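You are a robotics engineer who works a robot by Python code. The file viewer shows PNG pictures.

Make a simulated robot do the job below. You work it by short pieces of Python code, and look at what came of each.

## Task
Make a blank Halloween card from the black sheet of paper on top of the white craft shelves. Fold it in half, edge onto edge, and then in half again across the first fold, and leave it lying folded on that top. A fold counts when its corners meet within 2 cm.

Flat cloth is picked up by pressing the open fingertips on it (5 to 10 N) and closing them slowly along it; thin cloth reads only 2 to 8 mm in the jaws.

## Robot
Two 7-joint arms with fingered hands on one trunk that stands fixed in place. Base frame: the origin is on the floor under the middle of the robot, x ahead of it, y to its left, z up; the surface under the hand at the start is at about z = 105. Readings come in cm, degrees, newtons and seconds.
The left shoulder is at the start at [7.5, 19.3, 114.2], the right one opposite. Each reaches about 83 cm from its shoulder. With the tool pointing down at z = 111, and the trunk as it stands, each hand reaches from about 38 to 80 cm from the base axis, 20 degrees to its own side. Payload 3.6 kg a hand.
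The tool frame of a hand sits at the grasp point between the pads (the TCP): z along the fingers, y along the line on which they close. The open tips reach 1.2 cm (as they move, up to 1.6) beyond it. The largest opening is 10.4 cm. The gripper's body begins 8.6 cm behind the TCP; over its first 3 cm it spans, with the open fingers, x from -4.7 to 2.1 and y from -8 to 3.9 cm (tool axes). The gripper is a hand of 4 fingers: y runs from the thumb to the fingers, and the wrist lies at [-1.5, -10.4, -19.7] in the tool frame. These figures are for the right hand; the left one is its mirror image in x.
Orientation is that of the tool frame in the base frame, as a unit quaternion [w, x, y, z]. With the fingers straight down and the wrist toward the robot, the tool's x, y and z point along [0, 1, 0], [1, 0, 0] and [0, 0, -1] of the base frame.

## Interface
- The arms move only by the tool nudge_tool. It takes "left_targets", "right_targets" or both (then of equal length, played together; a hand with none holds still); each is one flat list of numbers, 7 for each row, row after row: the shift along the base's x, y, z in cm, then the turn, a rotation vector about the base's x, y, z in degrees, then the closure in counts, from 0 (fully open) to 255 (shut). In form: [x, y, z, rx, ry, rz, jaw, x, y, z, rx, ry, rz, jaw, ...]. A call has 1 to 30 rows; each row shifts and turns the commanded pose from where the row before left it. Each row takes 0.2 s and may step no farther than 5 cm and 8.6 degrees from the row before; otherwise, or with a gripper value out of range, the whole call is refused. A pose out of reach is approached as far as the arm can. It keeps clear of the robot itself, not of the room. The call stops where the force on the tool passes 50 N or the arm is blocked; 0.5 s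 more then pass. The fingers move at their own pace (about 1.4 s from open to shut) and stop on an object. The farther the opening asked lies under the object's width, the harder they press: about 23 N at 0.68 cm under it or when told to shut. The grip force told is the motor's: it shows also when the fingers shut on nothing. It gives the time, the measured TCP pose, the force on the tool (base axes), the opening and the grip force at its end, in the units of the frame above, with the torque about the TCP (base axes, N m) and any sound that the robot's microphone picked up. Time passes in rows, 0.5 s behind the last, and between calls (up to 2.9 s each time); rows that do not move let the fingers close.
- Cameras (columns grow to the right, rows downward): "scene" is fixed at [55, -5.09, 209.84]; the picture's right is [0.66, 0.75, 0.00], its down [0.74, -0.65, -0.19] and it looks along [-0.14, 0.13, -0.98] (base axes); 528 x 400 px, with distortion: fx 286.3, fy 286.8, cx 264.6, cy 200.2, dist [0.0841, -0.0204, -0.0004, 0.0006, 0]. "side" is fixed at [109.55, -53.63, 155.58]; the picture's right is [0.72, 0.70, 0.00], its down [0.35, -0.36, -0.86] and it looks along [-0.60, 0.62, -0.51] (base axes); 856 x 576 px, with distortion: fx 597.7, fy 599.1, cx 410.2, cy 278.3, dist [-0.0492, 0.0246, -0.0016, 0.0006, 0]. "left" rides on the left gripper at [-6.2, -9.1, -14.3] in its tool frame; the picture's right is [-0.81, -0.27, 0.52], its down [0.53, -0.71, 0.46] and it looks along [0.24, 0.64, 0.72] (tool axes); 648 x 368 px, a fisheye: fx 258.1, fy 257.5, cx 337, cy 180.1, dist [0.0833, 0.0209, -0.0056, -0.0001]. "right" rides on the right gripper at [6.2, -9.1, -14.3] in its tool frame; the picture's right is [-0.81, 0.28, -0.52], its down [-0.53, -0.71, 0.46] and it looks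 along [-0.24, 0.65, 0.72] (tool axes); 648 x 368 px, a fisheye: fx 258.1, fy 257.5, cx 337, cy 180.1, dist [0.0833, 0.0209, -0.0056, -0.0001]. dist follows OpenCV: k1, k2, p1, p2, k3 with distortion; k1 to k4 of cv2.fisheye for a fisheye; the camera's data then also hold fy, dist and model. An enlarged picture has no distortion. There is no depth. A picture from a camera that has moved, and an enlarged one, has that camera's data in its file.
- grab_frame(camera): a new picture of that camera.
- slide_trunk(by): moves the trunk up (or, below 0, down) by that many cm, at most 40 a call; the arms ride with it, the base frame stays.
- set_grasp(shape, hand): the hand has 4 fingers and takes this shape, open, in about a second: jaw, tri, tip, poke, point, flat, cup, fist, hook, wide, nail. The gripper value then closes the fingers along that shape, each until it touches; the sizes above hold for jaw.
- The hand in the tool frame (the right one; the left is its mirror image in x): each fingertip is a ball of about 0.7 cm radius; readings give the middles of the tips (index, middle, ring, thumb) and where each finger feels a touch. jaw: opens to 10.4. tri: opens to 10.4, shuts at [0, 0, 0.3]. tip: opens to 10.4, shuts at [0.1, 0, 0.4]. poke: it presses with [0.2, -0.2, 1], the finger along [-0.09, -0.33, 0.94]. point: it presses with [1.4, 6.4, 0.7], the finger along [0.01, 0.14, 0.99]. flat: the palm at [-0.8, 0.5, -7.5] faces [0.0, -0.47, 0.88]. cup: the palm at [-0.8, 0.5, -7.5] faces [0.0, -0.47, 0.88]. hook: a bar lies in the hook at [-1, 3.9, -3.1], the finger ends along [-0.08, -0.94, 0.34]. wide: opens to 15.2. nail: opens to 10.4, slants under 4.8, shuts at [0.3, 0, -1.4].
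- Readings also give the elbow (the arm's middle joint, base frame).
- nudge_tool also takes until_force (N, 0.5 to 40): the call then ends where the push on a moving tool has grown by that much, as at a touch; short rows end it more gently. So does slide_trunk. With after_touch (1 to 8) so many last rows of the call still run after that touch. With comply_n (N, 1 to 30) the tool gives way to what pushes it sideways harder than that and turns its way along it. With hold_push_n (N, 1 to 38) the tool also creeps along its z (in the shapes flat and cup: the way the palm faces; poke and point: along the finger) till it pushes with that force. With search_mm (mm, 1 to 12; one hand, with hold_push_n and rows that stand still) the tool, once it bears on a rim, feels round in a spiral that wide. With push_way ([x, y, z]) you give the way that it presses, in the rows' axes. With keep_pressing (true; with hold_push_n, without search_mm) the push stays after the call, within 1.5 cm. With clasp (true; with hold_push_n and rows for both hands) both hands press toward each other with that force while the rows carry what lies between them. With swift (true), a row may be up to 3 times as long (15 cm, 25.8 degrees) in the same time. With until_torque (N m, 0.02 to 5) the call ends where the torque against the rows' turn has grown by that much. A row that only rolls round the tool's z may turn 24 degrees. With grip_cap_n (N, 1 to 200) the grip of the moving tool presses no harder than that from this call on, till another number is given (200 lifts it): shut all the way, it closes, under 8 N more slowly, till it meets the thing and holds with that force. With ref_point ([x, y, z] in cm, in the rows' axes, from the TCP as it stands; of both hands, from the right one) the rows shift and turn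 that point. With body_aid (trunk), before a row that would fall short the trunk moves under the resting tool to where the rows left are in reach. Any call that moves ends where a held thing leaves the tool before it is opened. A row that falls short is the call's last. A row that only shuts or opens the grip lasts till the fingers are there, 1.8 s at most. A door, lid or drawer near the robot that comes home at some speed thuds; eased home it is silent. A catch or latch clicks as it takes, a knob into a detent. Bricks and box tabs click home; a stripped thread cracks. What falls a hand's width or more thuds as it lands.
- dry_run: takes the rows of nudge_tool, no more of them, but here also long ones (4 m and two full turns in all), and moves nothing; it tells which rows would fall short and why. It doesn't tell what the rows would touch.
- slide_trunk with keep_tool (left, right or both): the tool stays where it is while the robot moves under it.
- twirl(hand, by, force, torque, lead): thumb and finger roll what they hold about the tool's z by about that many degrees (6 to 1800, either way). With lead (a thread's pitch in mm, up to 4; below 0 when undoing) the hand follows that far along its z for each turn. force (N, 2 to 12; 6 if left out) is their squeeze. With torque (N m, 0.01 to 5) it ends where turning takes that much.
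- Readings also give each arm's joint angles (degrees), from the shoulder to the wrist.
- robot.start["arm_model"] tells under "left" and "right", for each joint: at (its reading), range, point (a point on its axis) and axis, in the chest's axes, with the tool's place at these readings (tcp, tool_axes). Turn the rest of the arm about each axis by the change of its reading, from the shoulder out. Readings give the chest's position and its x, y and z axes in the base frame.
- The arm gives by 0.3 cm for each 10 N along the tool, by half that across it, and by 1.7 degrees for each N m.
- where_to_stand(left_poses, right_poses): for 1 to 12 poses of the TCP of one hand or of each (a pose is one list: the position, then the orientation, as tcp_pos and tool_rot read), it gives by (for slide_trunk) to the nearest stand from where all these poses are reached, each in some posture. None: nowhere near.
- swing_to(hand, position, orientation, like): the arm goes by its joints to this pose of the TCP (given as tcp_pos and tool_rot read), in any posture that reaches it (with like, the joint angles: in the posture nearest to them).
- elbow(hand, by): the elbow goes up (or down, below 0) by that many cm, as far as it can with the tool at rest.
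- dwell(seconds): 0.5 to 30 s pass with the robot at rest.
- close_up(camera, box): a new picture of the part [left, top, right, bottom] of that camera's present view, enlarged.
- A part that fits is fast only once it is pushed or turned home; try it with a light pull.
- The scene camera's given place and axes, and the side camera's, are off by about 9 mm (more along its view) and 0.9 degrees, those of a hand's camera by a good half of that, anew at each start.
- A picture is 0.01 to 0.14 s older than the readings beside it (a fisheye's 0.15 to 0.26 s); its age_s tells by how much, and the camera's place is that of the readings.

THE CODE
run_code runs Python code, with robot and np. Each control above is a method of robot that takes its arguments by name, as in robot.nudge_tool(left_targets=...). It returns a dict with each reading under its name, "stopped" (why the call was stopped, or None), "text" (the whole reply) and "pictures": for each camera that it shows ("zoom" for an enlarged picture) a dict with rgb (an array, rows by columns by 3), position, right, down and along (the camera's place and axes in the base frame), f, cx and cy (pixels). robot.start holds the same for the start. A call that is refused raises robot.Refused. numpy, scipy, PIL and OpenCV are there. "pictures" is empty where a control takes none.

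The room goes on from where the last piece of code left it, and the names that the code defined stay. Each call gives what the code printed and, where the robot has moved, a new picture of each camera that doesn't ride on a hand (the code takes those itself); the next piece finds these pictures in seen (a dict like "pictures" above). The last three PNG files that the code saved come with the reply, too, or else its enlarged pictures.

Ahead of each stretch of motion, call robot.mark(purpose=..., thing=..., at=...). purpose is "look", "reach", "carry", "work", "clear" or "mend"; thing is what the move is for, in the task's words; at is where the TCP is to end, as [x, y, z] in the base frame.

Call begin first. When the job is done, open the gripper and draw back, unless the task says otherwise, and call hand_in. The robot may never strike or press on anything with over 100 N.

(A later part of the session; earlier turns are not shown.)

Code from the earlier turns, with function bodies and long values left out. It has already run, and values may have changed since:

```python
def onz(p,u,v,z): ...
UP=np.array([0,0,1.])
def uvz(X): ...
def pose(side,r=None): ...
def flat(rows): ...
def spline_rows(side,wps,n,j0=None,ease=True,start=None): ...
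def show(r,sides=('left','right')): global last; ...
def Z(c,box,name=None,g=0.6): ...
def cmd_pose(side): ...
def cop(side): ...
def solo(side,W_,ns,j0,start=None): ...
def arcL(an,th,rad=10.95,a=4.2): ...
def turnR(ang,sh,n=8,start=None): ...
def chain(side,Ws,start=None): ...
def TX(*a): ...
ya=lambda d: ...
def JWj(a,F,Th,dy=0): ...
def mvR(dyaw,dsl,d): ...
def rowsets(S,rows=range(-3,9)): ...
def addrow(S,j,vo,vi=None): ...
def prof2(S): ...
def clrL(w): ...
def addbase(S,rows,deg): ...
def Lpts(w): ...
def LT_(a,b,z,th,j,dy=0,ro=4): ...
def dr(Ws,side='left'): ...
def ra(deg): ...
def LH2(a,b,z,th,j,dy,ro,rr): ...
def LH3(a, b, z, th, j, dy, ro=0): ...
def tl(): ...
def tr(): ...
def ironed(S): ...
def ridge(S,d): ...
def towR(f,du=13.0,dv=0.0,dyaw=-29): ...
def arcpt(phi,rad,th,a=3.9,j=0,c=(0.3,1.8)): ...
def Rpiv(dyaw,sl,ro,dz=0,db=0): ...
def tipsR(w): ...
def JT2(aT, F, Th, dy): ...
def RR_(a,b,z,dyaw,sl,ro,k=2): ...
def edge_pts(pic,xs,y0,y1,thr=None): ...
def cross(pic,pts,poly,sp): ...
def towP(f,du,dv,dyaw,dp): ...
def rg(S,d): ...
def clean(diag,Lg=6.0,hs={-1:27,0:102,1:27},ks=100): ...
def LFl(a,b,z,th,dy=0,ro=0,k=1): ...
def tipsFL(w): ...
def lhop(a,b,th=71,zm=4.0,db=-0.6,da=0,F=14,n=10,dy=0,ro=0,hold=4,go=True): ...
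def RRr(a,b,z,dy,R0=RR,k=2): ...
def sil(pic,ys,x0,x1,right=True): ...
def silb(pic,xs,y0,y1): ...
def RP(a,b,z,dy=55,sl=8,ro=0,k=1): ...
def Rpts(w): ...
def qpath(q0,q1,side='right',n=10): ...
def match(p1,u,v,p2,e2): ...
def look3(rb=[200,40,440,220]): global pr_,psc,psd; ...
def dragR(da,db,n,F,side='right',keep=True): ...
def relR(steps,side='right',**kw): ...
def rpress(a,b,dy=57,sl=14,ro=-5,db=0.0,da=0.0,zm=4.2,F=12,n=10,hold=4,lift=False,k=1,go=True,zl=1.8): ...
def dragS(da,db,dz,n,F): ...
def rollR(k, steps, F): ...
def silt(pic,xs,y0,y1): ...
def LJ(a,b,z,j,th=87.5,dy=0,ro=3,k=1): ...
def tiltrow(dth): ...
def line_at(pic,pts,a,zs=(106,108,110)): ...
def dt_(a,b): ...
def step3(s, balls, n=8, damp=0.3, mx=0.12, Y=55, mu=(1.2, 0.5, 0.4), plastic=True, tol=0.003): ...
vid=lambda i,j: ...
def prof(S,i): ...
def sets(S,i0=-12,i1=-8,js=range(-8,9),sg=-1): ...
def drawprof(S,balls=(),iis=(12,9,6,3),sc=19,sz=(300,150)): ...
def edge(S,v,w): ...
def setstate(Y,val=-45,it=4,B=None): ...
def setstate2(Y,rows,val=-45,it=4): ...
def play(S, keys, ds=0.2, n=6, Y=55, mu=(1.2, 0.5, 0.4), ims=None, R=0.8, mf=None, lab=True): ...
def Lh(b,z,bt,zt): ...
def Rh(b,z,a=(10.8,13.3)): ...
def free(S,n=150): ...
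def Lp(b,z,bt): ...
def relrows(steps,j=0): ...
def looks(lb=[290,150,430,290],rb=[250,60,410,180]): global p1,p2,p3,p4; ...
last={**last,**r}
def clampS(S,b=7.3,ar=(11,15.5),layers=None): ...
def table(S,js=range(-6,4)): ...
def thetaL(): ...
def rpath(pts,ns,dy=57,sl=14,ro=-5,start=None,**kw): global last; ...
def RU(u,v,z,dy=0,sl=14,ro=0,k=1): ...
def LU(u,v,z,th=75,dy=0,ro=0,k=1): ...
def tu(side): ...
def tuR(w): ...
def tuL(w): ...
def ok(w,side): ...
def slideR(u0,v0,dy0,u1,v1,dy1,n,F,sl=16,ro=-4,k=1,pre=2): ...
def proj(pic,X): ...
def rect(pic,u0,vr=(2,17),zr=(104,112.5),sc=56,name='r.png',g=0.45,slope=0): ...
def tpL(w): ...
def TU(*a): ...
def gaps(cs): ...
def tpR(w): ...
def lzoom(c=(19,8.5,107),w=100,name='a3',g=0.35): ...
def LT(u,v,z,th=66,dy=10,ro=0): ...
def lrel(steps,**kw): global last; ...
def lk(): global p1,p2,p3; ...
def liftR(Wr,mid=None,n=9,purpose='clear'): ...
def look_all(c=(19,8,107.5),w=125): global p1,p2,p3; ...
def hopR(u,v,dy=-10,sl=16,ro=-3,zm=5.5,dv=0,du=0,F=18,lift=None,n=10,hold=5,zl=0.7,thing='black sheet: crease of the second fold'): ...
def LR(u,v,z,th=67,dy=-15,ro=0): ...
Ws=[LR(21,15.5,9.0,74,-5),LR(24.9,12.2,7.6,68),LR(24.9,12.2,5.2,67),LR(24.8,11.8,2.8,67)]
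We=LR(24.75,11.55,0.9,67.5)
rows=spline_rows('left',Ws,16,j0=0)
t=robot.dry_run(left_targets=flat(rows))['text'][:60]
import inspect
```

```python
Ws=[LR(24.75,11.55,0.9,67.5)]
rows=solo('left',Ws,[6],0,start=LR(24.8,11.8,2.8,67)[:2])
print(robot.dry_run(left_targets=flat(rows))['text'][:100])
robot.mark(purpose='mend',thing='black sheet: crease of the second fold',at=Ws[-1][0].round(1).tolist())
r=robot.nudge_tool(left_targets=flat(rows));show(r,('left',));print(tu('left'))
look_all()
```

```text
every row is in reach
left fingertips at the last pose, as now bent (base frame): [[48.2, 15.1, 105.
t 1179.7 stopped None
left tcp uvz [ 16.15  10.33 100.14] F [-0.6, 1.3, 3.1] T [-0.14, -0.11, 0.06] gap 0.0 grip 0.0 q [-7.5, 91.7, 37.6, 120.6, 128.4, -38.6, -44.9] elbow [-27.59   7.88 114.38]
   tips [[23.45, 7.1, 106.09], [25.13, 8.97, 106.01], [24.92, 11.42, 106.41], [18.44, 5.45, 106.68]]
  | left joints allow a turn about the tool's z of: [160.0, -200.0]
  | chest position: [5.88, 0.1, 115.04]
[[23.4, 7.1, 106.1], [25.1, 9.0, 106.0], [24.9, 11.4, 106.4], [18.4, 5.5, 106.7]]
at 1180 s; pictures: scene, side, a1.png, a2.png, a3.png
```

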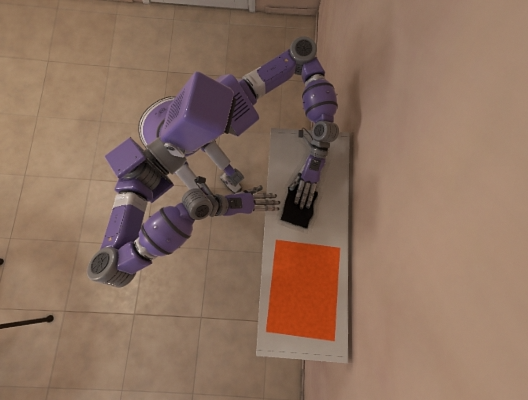

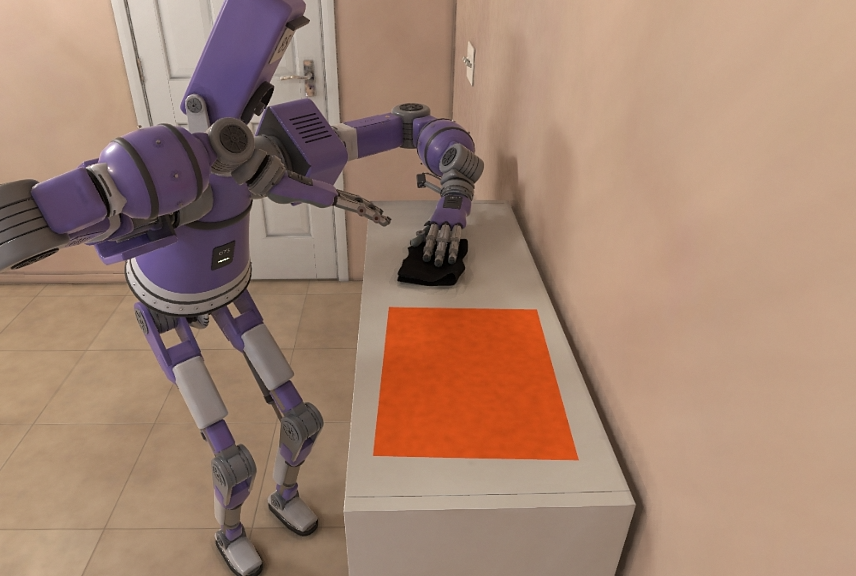

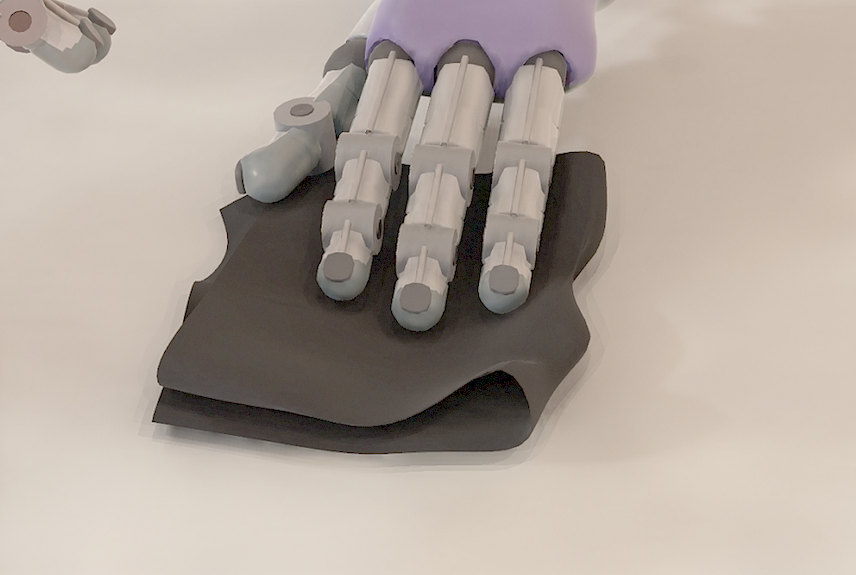

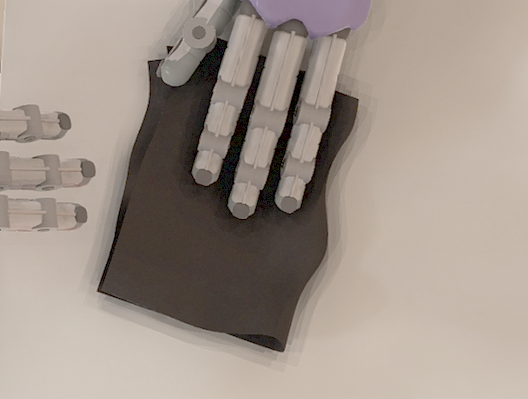

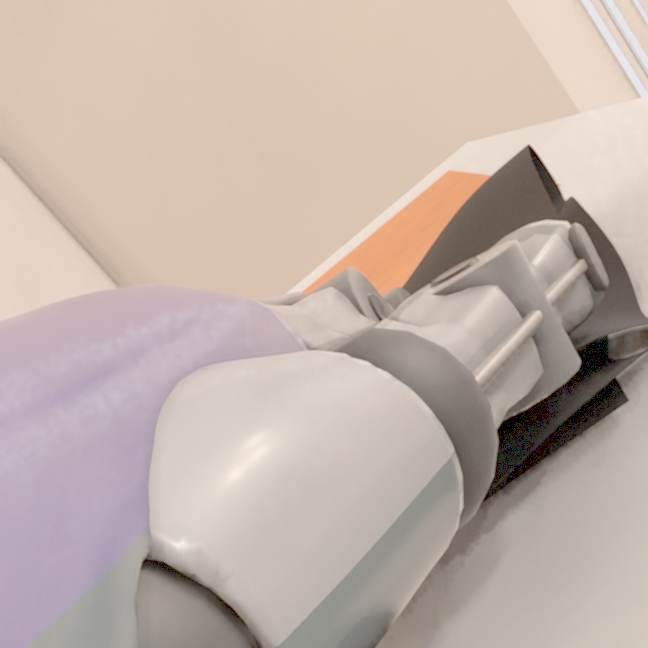

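```python
r=robot.nudge_tool(left_targets=[0]*7*6,hold_push_n=24,push_way=[0,0,-1],keep_pressing=True);show(r,('left',));print(tu('left'),uvz(cop('left')))
look_all()
```

```text
t 1181.4 stopped None
left tcp uvz [16.05 10.32 99.02] F [1.4, 0.4, 18.8] T [-1.1, -0.48, 0.04] gap 0.0 grip 0.0 q [-9.3, 90.5, 36.2, 120.6, 131.3, -35.6, -50.3] elbow [-28.4    7.45 114.03]
   tips [[23.31, 7.14, 105.75], [24.94, 9.05, 105.75], [24.51, 11.41, 106.01], [18.15, 5.57, 105.82]]
  | left_mean force: [-0.14, 0.18, 13.0]
  | left_still pressing with: 24
  | right_mean force: [-0.01, 0.11, 0.07]
  | left joints allow a turn about the tool's z of: [160.0, -10.0]
  | chest position: [5.76, 0.02, 115.05]
[[23.3, 7.1, 105.7], [24.9, 9.1, 105.8], [24.5, 11.4, 106.0], [18.2, 5.6, 105.8]] [ 22.14   8.15 105.05]
at 1181 s; pictures: scene, side, a1.png, a2.png, a3.png
```

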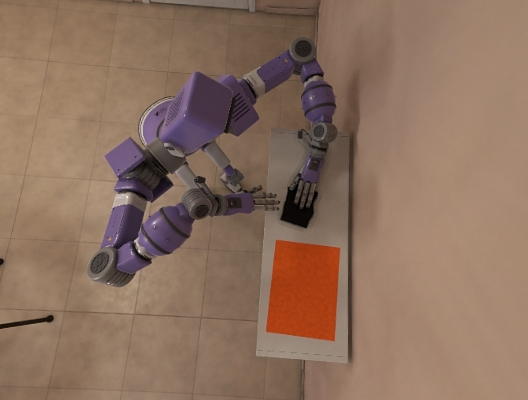

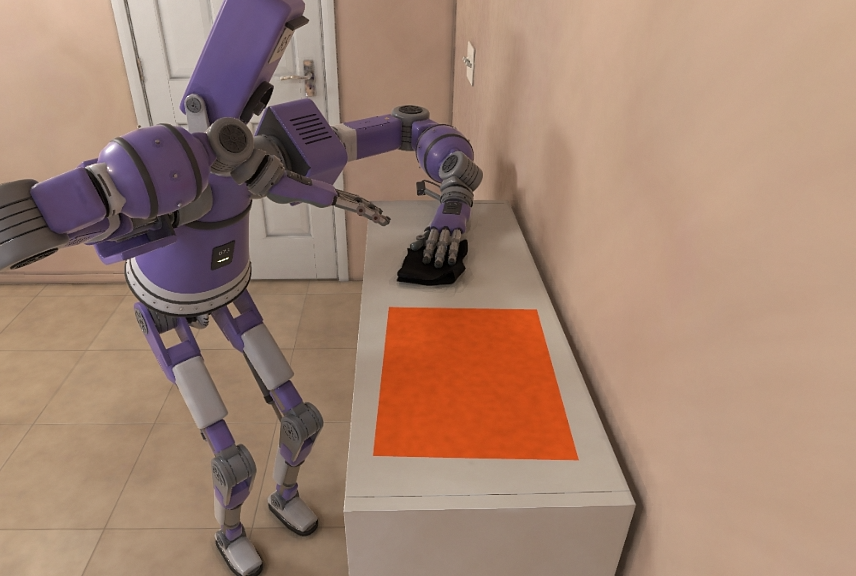

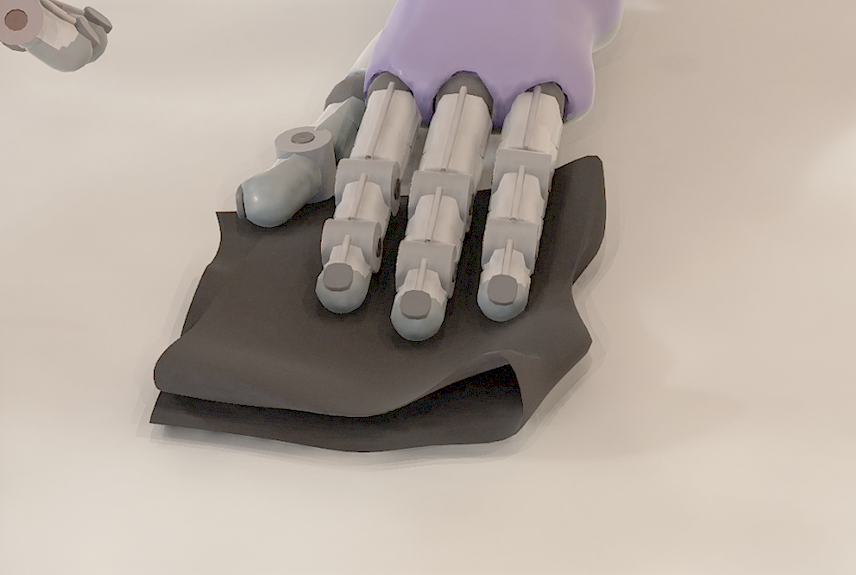

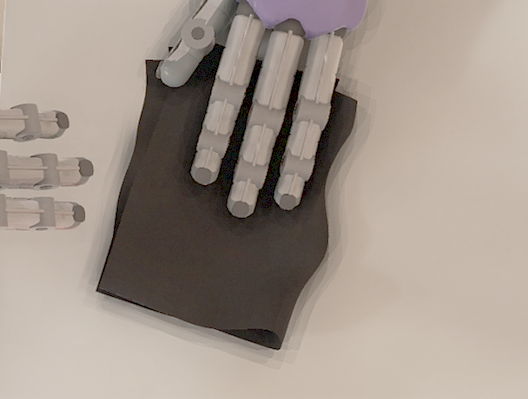

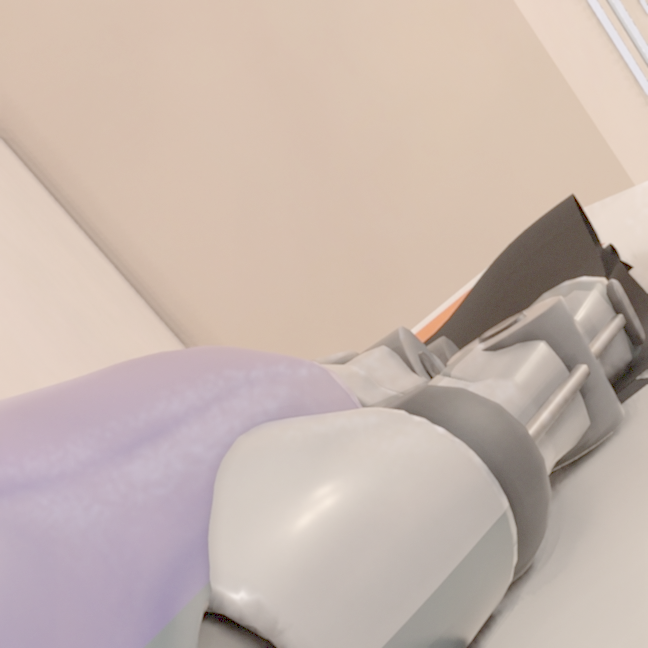

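```python
p1=Z('side',[408,222,448,262],'a1',g=0.4);p2=Z('scene',[283,178,308,203],'a2',g=0.4);p3=Z('right',[215,60,375,200],'a3',g=0.4)
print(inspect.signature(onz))
```

```text
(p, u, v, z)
at 1181 s; pictures: a1.png, a2.png, a3.png
```

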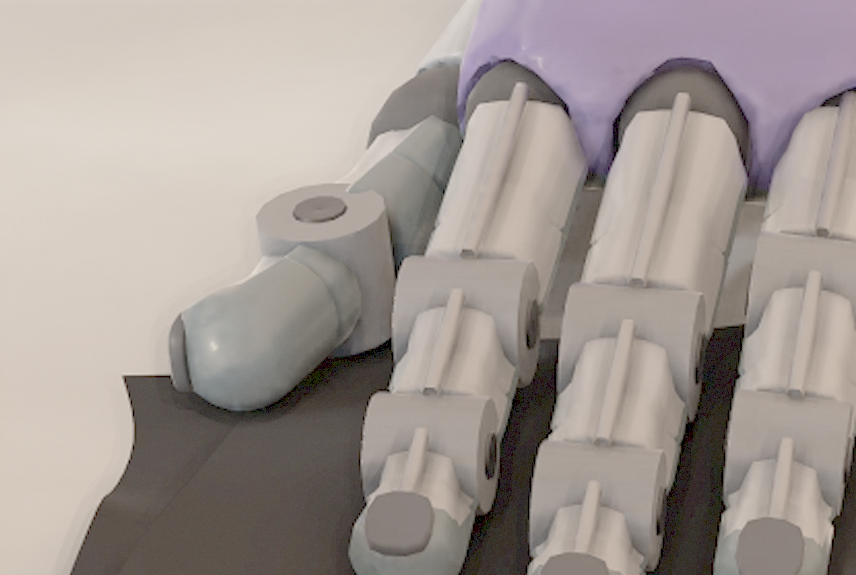

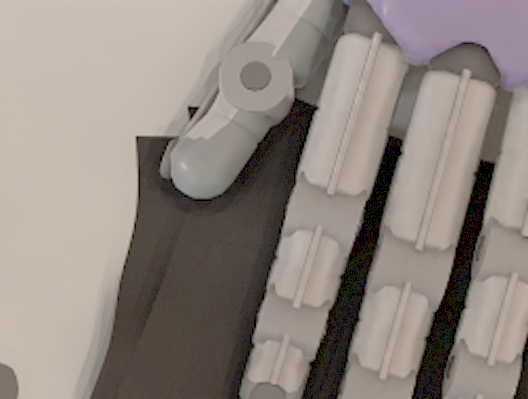

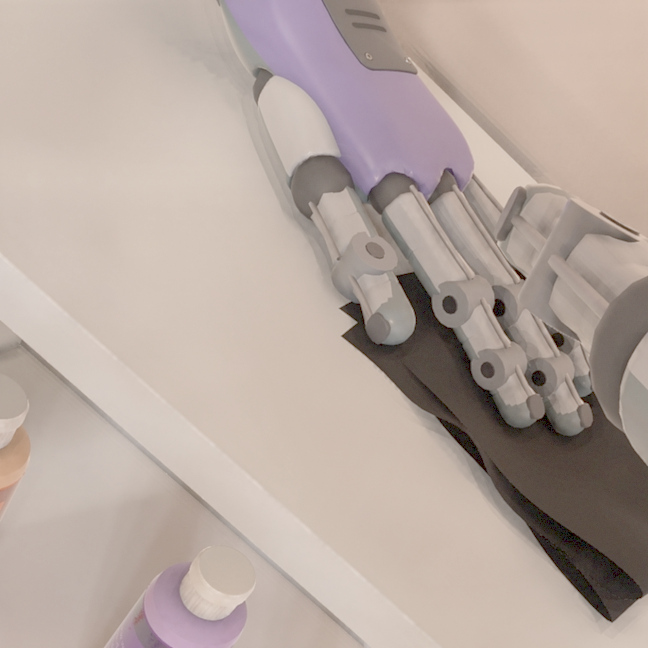

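```python
print('A',TU((p1,123,376),(p2,136,137),(p3,341,336)))
print('B',TU((p2,188,107),(p3,339,308)))
for q in [(190,205),(160,270),(140,330)]: print('Dedge',uvz(onz(p2,*q,105.3)).round(2))
for q in [(215,430),(150,520)]: print('Dedge side',uvz(onz(p1,*q,105.3)).round(2))
p1=Z('side',[385,215,495,305],'a1',g=0.45);p2=Z('scene',[275,178,334,235],'a2',g=0.45)
print('apex',TU((p1,598,156),(p2,357,100)))
print('dimple',TU((p1,573,288),(p2,325,190)))
print('bulge',TU((p1,592,343),(p2,328,240)))
print('K',TU((p1,520,432),(p2,279,348)))
print('M2',TU((p1,150,423),(p2,96,291)))
print('M1',TU((p1,156,387),(p2,98,291)))
```

```text
A (array([ 17.55,   3.93, 105.16]), array([0.06, 0.02, 0.05]))
B (array([ 16.8 ,   5.13, 105.19]), array([0.01, 0.01]))
Dedge [ 19.14   5.19 105.3 ]
Dedge [ 20.69   4.52 105.3 ]
Dedge [ 22.11   4.08 105.3 ]
Dedge side [ 19.46   4.94 105.3 ]
Dedge side [ 21.78   3.97 105.3 ]
apex (array([ 19.95,  14.55, 107.77]), array([0.07, 0.07]))
dimple (array([ 24.38,  13.24, 106.  ]), array([0.01, 0.01]))
bulge (array([ 26.94,  13.42, 105.72]), array([0.02, 0.02]))
K (array([ 32.65,  10.75, 106.45]), array([0.06, 0.06]))
M2 (array([ 29.87,   1.49, 105.41]), array([0.04, 0.04]))
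M1 (array([ 30.  ,   1.59, 106.56]), array([0.02, 0.02]))
at 1181 s; pictures: a1.png, a2.png
```

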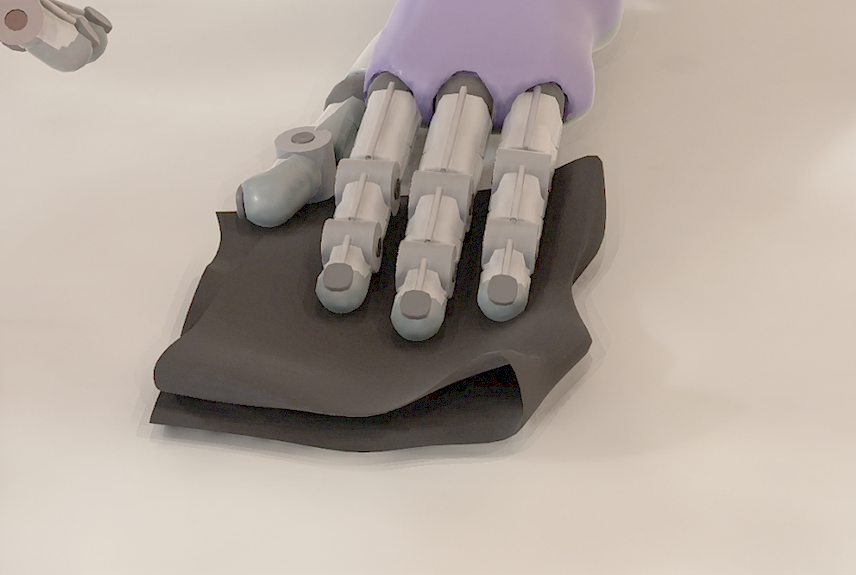

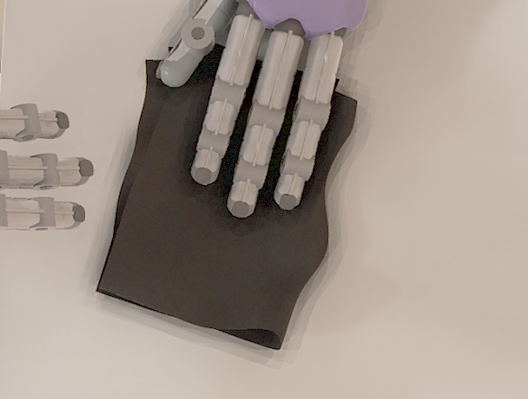

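```python
p1=Z('side',[440,230,480,275],'a1',g=0.35);p2=Z('scene',[300,183,322,207],'a2',g=0.35)
print(last.get('left_force'), [l for l in r['text'].split('\n') if 'touch' in l])
```

```text
None []
at 1181 s; pictures: a1.png, a2.png
```

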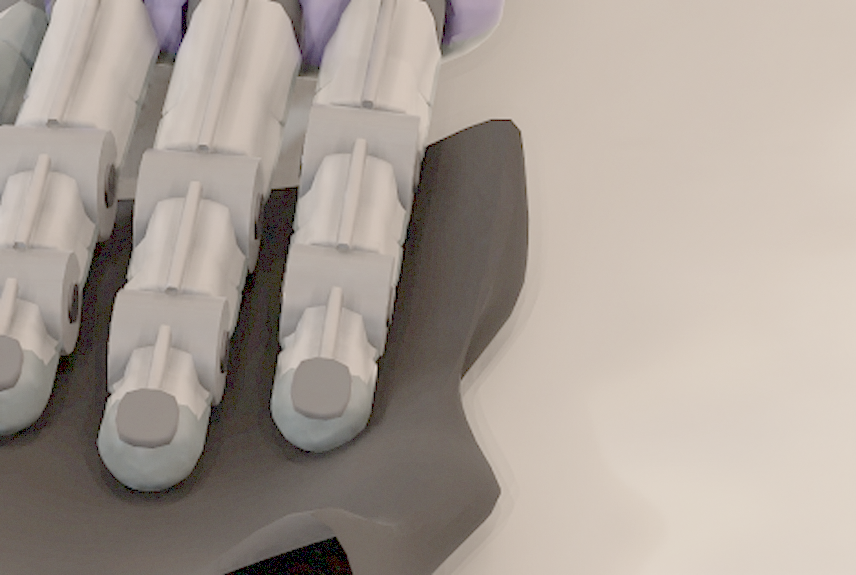

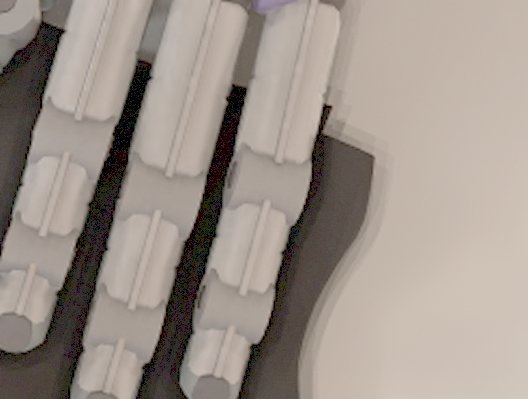

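```python
w=RU(23.0,5.15,0.7,-20,20,-3);print(tpR(w) if 'tpR' in globals() else None)
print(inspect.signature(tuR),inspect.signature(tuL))
print(tuR(w))
```

```text
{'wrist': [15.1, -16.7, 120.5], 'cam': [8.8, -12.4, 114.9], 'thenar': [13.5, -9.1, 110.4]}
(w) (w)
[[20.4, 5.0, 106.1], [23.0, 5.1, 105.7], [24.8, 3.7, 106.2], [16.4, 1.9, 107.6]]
at 1181 s; pictures: none, as the robot has not moved
```

```python
for ro in (-9,-6,-3,0,3):
    print(ro,tuR(RU(23.0,5.15,0.7,-20,16,ro)))
for ro in (-6,-3,0,3,6):
    print('L',ro,tuL(LR(24.0,12.8,0.9,67,-15,ro)),tpL(LR(24.0,12.8,0.9,67,-15,ro)))
```

```text
-9 [[20.4, 4.9, 105.7], [23.0, 5.1, 105.7], [24.7, 3.7, 106.4], [16.3, 1.6, 106.7]]
-6 [[20.4, 4.9, 105.9], [23.0, 5.1, 105.7], [24.7, 3.7, 106.3], [16.3, 1.7, 107.0]]
-3 [[20.4, 4.9, 106.0], [23.0, 5.1, 105.7], [24.7, 3.6, 106.2], [16.3, 1.7, 107.3]]
0 [[20.4, 5.0, 106.1], [23.0, 5.1, 105.7], [24.7, 3.6, 106.1], [16.4, 1.8, 107.5]]
3 [[20.4, 5.0, 106.2], [23.0, 5.1, 105.7], [24.7, 3.6, 106.0], [16.4, 1.9, 107.8]]
L -6 [[22.7, 8.6, 105.5], [24.4, 10.5, 105.6], [24.0, 12.8, 105.9], [17.6, 7.0, 105.9]] {'wrist': [-0.8, 16.8, 114.5], 'cam': [0.4, 9.0, 109.2], 'body': [16.9, 15.9, 109.7], 'thenar': [6.7, 11.0, 106.0]}
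L -3 [[22.7, 8.6, 105.7], [24.4, 10.5, 105.7], [24.0, 12.8, 105.9], [17.6, 7.0, 106.2]] {'wrist': [-0.8, 17.3, 114.3], 'cam': [0.4, 9.2, 109.4], 'body': [16.9, 16.1, 109.6], 'thenar': [6.7, 11.0, 106.1]}
L 0 [[22.7, 8.6, 106.0], [24.4, 10.5, 105.8], [24.0, 12.8, 105.9], [17.6, 7.0, 106.5]] {'wrist': [-0.8, 17.7, 114.0], 'cam': [0.4, 9.4, 109.5], 'body': [16.9, 16.3, 109.4], 'thenar': [6.7, 11.0, 106.2]}
L 3 [[22.7, 8.6, 106.2], [24.4, 10.5, 105.9], [24.0, 12.8, 105.9], [17.6, 7.0, 106.8]] {'wrist': [-0.8, 18.1, 113.7], 'cam': [0.4, 9.6, 109.7], 'body': [16.9, 16.4, 109.2], 'thenar': [6.7, 11.0, 106.3]}
L 6 [[22.7, 8.6, 106.4], [24.4, 10.5, 106.1], [24.0, 12.8, 105.9], [17.6, 7.1, 107.1]] {'wrist': [-0.8, 18.5, 113.5], 'cam': [0.4, 9.8, 109.9], 'body': [16.9, 16.6, 109.0], 'thenar': [6.7, 11.1, 106.4]}
at 1181 s; pictures: none, as the robot has not moved
```

```python
hopR(23.0,5.2,dy=-20,sl=16,ro=-6,zm=4.5,dv=-0.8,du=0,F=22,n=12,hold=6,thing='black sheet: hold the aligned edges')
print(tu('right'),tu('left'))
look_all()
```

```text
None [-0.8, -1.0, 1.7]
t 1186.1 stopped None
right tcp uvz [ 19.31  -3.78 100.55] F [-0.5, 0.2, 15.5] T [0.75, -1.32, -0.03] gap 0.0 grip 0.1 q [144.5, 10.4, -100.8, 136.3, 50.3, -82.3, 104.0] elbow [ 39.98 -27.99 126.54]
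   tips [[20.75, 5.1, 105.77], [22.93, 5.45, 105.66], [24.77, 3.62, 105.73], [16.3, 1.67, 106.12]]
  | left_mean force: [2.65, -2.81, 24.36]
  | left_still pressing with: 24
  | right_mean force: [-2.54, -1.78, 9.04]
  | right_still pressing with: 22
  | right joints allow a turn about the tool's z of: [40.0, -60.0]
  | chest position: [5.61, -0.23, 115.16]
cop [ 22.14   5.5  105.05]
[[20.8, 5.1, 105.8], [22.9, 5.4, 105.7], [24.8, 3.6, 105.7], [16.3, 1.7, 106.1]] [[23.2, 7.2, 105.6], [24.9, 9.1, 105.5], [24.5, 11.6, 105.6], [18.2, 5.6, 105.8]]
at 1186 s; pictures: scene, side, a1.png, a2.png, a3.png
```

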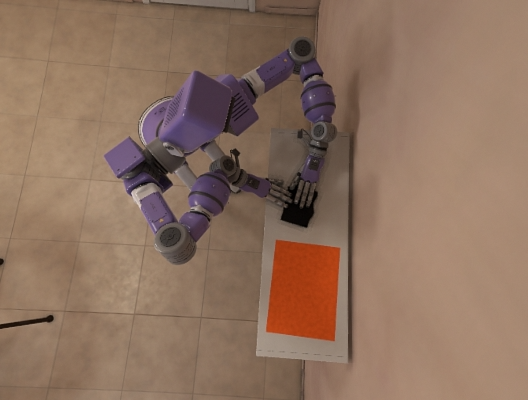

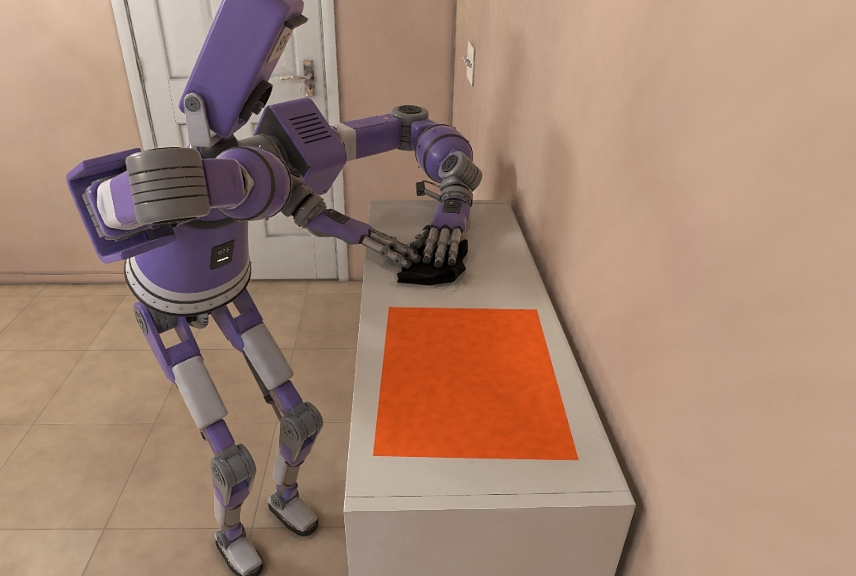

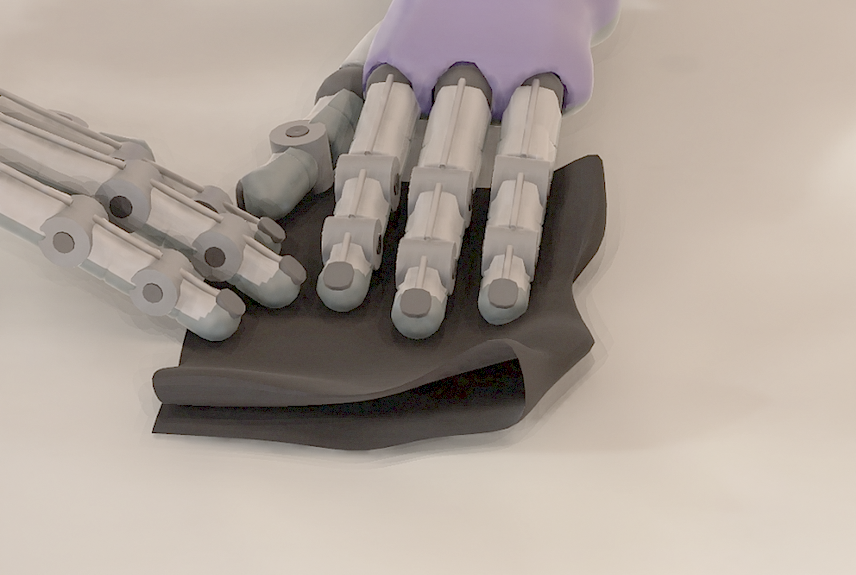

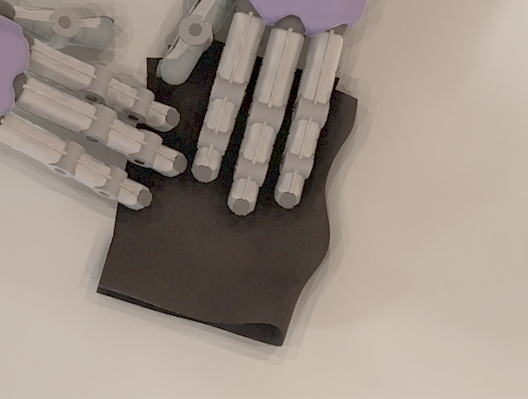

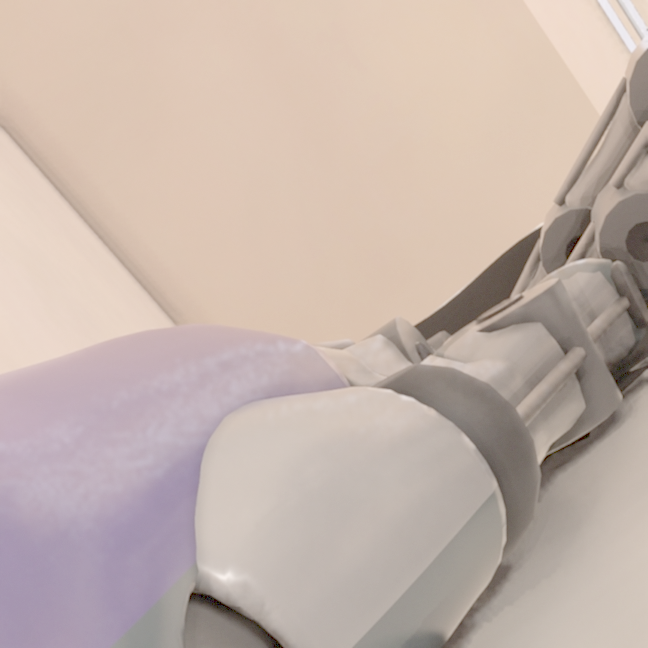

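```python
print('nail',TU((p1,503,291),(p2,287,200)))
print('DIP',TU((p1,514,222),(p2,302,158)))
print('PIP',TU((p1,524,152),(p2,315,112)))
print('MCP',TU((p1,538,86),(p2,331,35)))
print('apex',TU((p1,598,155),(p2,357,99)))
p1=Z('side',[440,230,480,275],'a1',g=0.35);p2=Z('scene',[300,183,322,207],'a2',g=0.35)
```

```text
nail (array([ 25.  ,  11.23, 106.32]), array([0.01, 0.01]))
DIP (array([ 22.97,  11.81, 107.35]), array([0.06, 0.06]))
PIP (array([ 20.76,  12.32, 108.37]), array([0.05, 0.05]))
MCP (array([ 16.73,  13.2 , 108.43]), array([0., 0.]))
apex (array([ 19.9 ,  14.56, 107.77]), array([0.07, 0.07]))
at 1186 s; pictures: a1.png, a2.png
```

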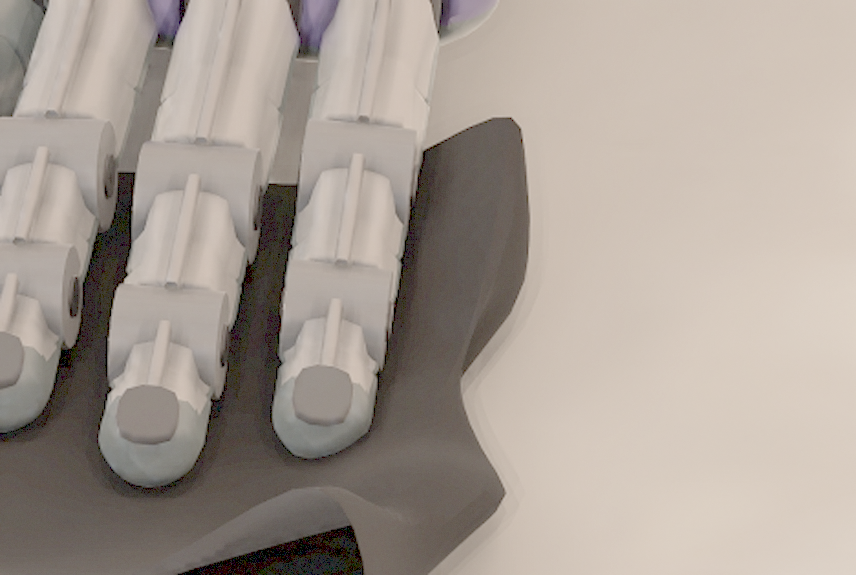

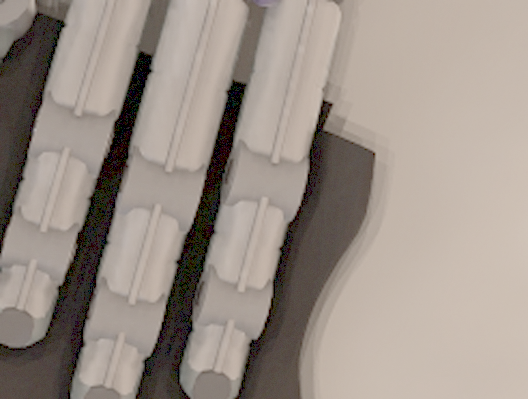

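```python
def hopL(path,ns,F=None,hold=5,thing='black sheet: crease of the second fold',start=None):
    rows=solo('left',path,ns,0,start=start or cmd_pose('left'))
    t=robot.dry_run(left_targets=flat(rows))['text'][:200].split('\n')[0]
    if not t.startswith('every'): print(t);return False
    robot.mark(purpose='mend',thing=thing,at=path[-1][0].round(1).tolist())
    global last
    r=robot.nudge_tool(left_targets=flat(rows));last={**last,**r};print(r['stopped'],r['left_contact_force'],tu('left'))
    if F:
        r=robot.nudge_tool(left_targets=[0]*7*hold,hold_push_n=F,push_way=[0,0,-1],keep_pressing=True);show(r,('left',));print('cop',uvz(cop('left')))
    return True
print(tuL(LR(22.1,12.8,0.7,70,-15,2)),tpL(LR(22.1,12.8,0.7,70,-15,2)))
hopL([LR(24.5,11.6,1.4,68,-15,1),LR(22.1,12.3,1.4,70,-15,2),LR(22.1,12.8,0.7,70,-15,2)],[3,4,3],F=16)
print(tu('right'))
look_all()
```

```text
[[20.8, 8.6, 105.9], [22.5, 10.5, 105.6], [22.1, 12.8, 105.7], [15.8, 7.0, 106.7]] {'wrist': [-2.3, 17.9, 114.9], 'cam': [-1.3, 9.5, 110.6], 'body': [15.2, 16.3, 109.5], 'thenar': [4.8, 11.1, 106.9]}
None [-0.6, -3.1, 2.7] [[20.6, 8.3, 106.2], [22.3, 10.2, 105.9], [22.0, 12.4, 106.2], [15.6, 6.8, 107.3]]
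t 1190.3 stopped None
left tcp uvz [ 12.89  11.48 100.23] F [-3.0, -1.0, 12.3] T [-0.69, -0.91, -0.22] gap 0.0 grip 0.1 q [-3.9, 87.7, 37.4, 117.4, 127.2, -49.3, -44.3] elbow [-28.85   7.08 113.08]
   tips [[20.64, 8.25, 105.81], [22.34, 10.16, 105.79], [21.99, 12.5, 105.86], [15.57, 6.74, 106.65]]
  | left_mean force: [-2.5, -0.63, 8.44]
  | left_still pressing with: 16
  | right_mean force: [2.37, 1.28, 23.3]
  | right_still pressing with: 22
  | left joints allow a turn about the tool's z of: [160.0, -200.0]
  | chest position: [5.61, -0.1, 115.25]
cop [ 21.54  11.29 105.05]
[[20.5, 4.9, 105.7], [23.1, 5.3, 105.7], [24.8, 3.6, 106.0], [16.3, 1.7, 106.3]]
at 1190 s; pictures: scene, side, a1.png, a2.png, a3.png
```

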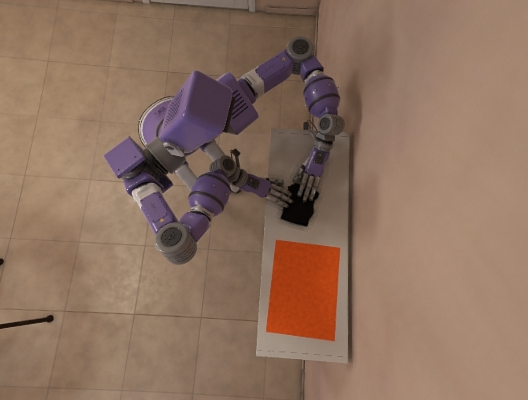

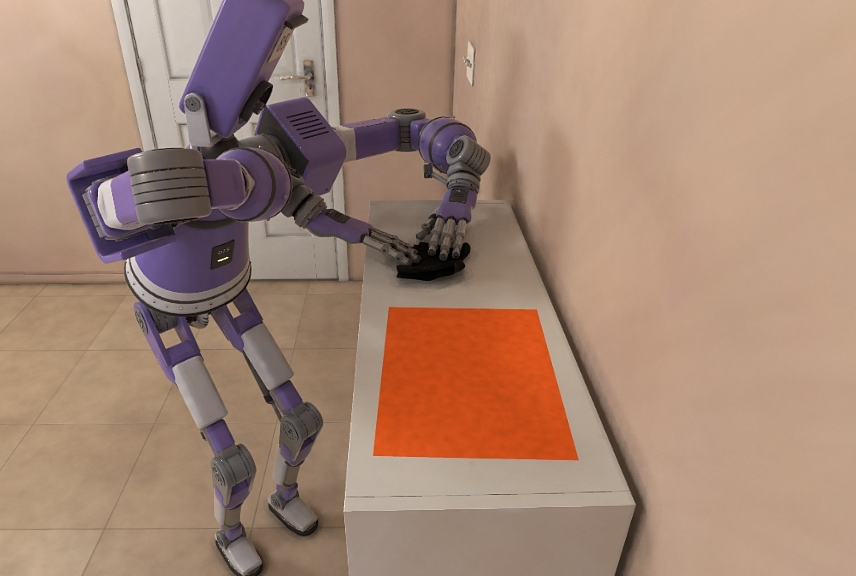

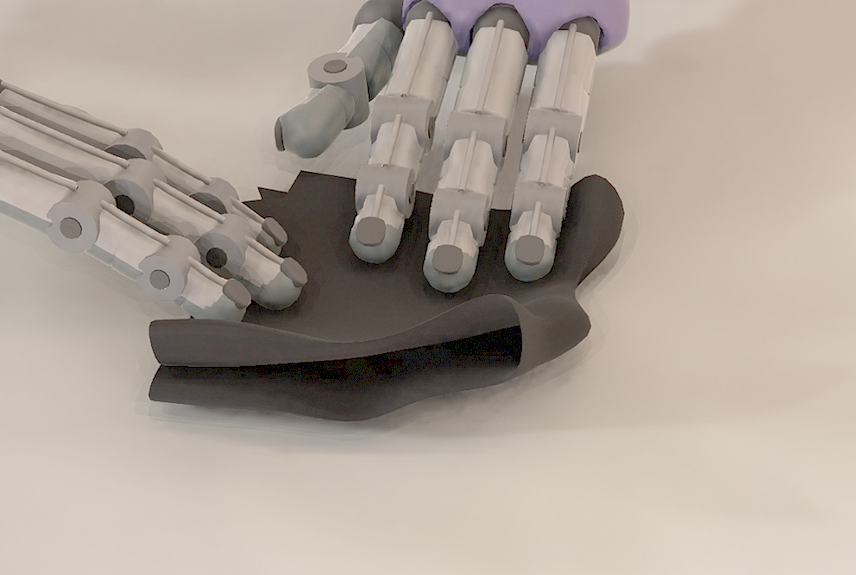

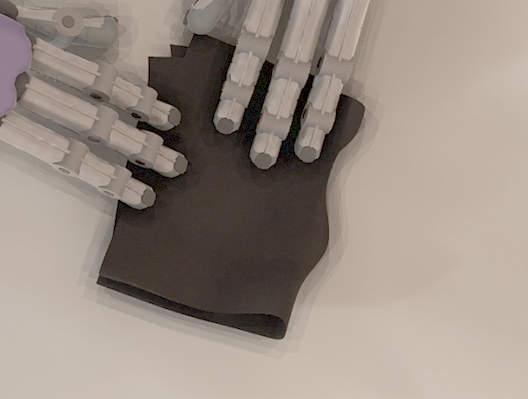

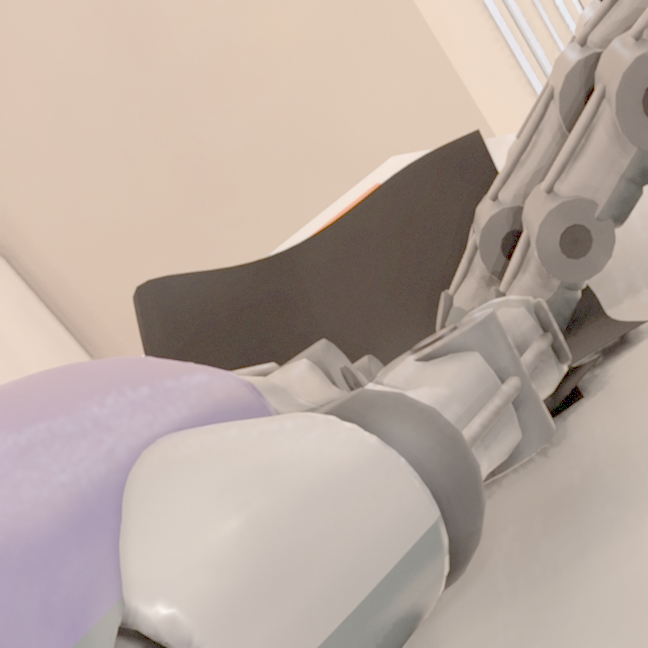

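```python
print('D',TU((p1,301,171),(p2,193,35)))
print('B',TU((p1,258,187),(p2,170,45)))
print('A',TU((p1,244,202),(p2,148,57)))
print('apex',TU((p1,620,195),(p2,364,108)))
print('top',TU((p1,595,175),(p2,352,97)))
p1=Z('side',[440,230,480,275],'a1',g=0.35);p2=Z('scene',[300,183,322,207],'a2',g=0.35);p3=Z('right',[215,60,375,200],'a3',g=0.4)
```

```text
D (array([ 16.22,   6.42, 105.66]), array([0.03, 0.03]))
B (array([ 16.74,   5.19, 105.45]), array([0.02, 0.02]))
A (array([ 17.39,   4.39, 105.3 ]), array([0.33, 0.33]))
apex (array([ 20.12,  15.17, 106.6 ]), array([0.02, 0.02]))
top (array([ 19.64,  14.49, 107.01]), array([0.01, 0.01]))
at 1190 s; pictures: a1.png, a2.png, a3.png
```

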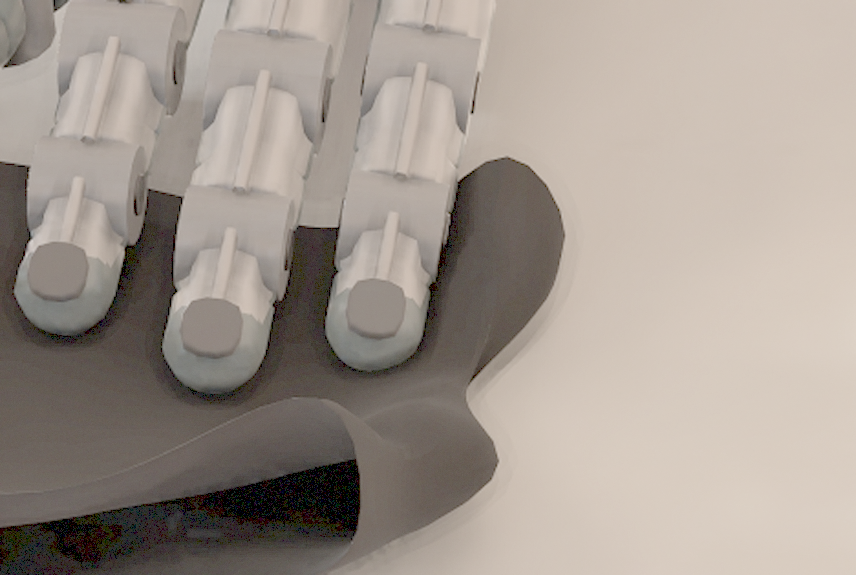

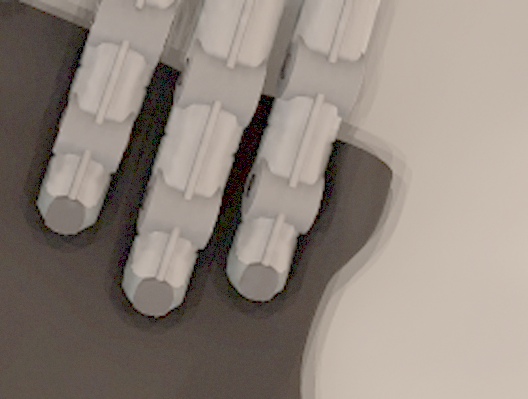

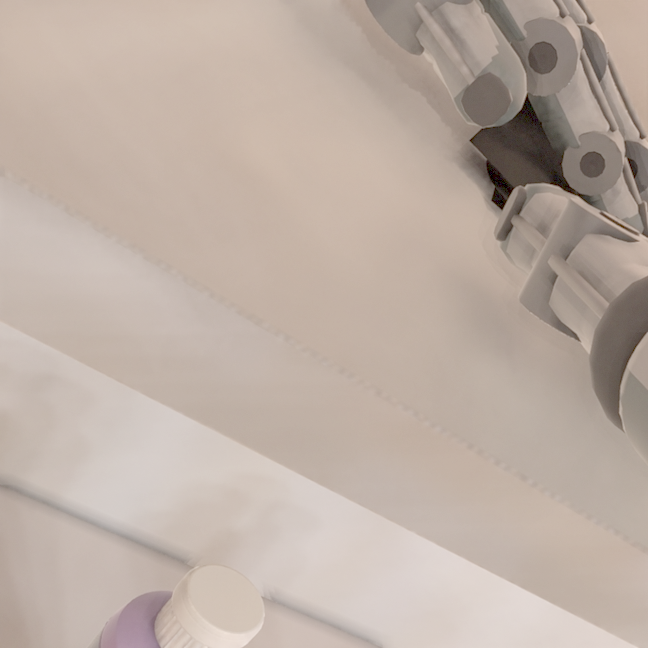

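```python
p,R=pose('right');st=cmd_pose('right')
w=RU(18.7,4.2,3.0,-10,26,-3);print(tuR(w),tpR(w))
Ws=[(p+UP*2.0,st[1],0),RU(21.0,4.3,3.4,-15,21,-4),w]
rows=spline_rows('right',Ws,8,j0=0,start=st);t=robot.dry_run(right_targets=flat(rows))['text'][:200].split('\n')[0];print(t)
if t.startswith('every'):
    robot.mark(purpose='mend',thing='black sheet: pin the inner corner',at=w[0].round(1).tolist())
    r=robot.nudge_tool(right_targets=flat(rows));show(r,('right',));print(tu('left'))
    look_all()
```

```text
[[16.2, 3.6, 108.5], [18.7, 4.2, 108.0], [20.7, 3.1, 108.6], [12.8, 0.0, 110.5]] {'wrist': [15.0, -17.0, 125.1], 'cam': [7.9, -14.5, 119.4], 'thenar': [11.9, -11.0, 114.4]}
every row is in reach
t 1193.1 stopped None
right tcp uvz [ 16.02  -6.51 106.38] F [0.4, -0.1, 0.4] T [0.02, 0.01, -0.03] gap 0.0 grip 0.1 q [148.1, 13.9, -86.4, 126.3, 84.1, -75.8, 77.8] elbow [ 39.92 -30.56 129.42]
   tips [[16.07, 3.32, 108.24], [18.55, 3.95, 107.93], [20.53, 2.81, 108.43], [12.61, -0.12, 110.52]]
  | left_still pressing with: 16
  | right joints allow a turn about the tool's z of: [30.0, -220.0]
  | chest position: [5.6, -0.1, 115.4]
[[20.6, 8.4, 105.8], [22.3, 10.3, 105.7], [22.0, 12.6, 105.7], [15.6, 6.8, 106.7]]
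at 1193 s; pictures: scene, side, a1.png, a2.png, a3.png
```

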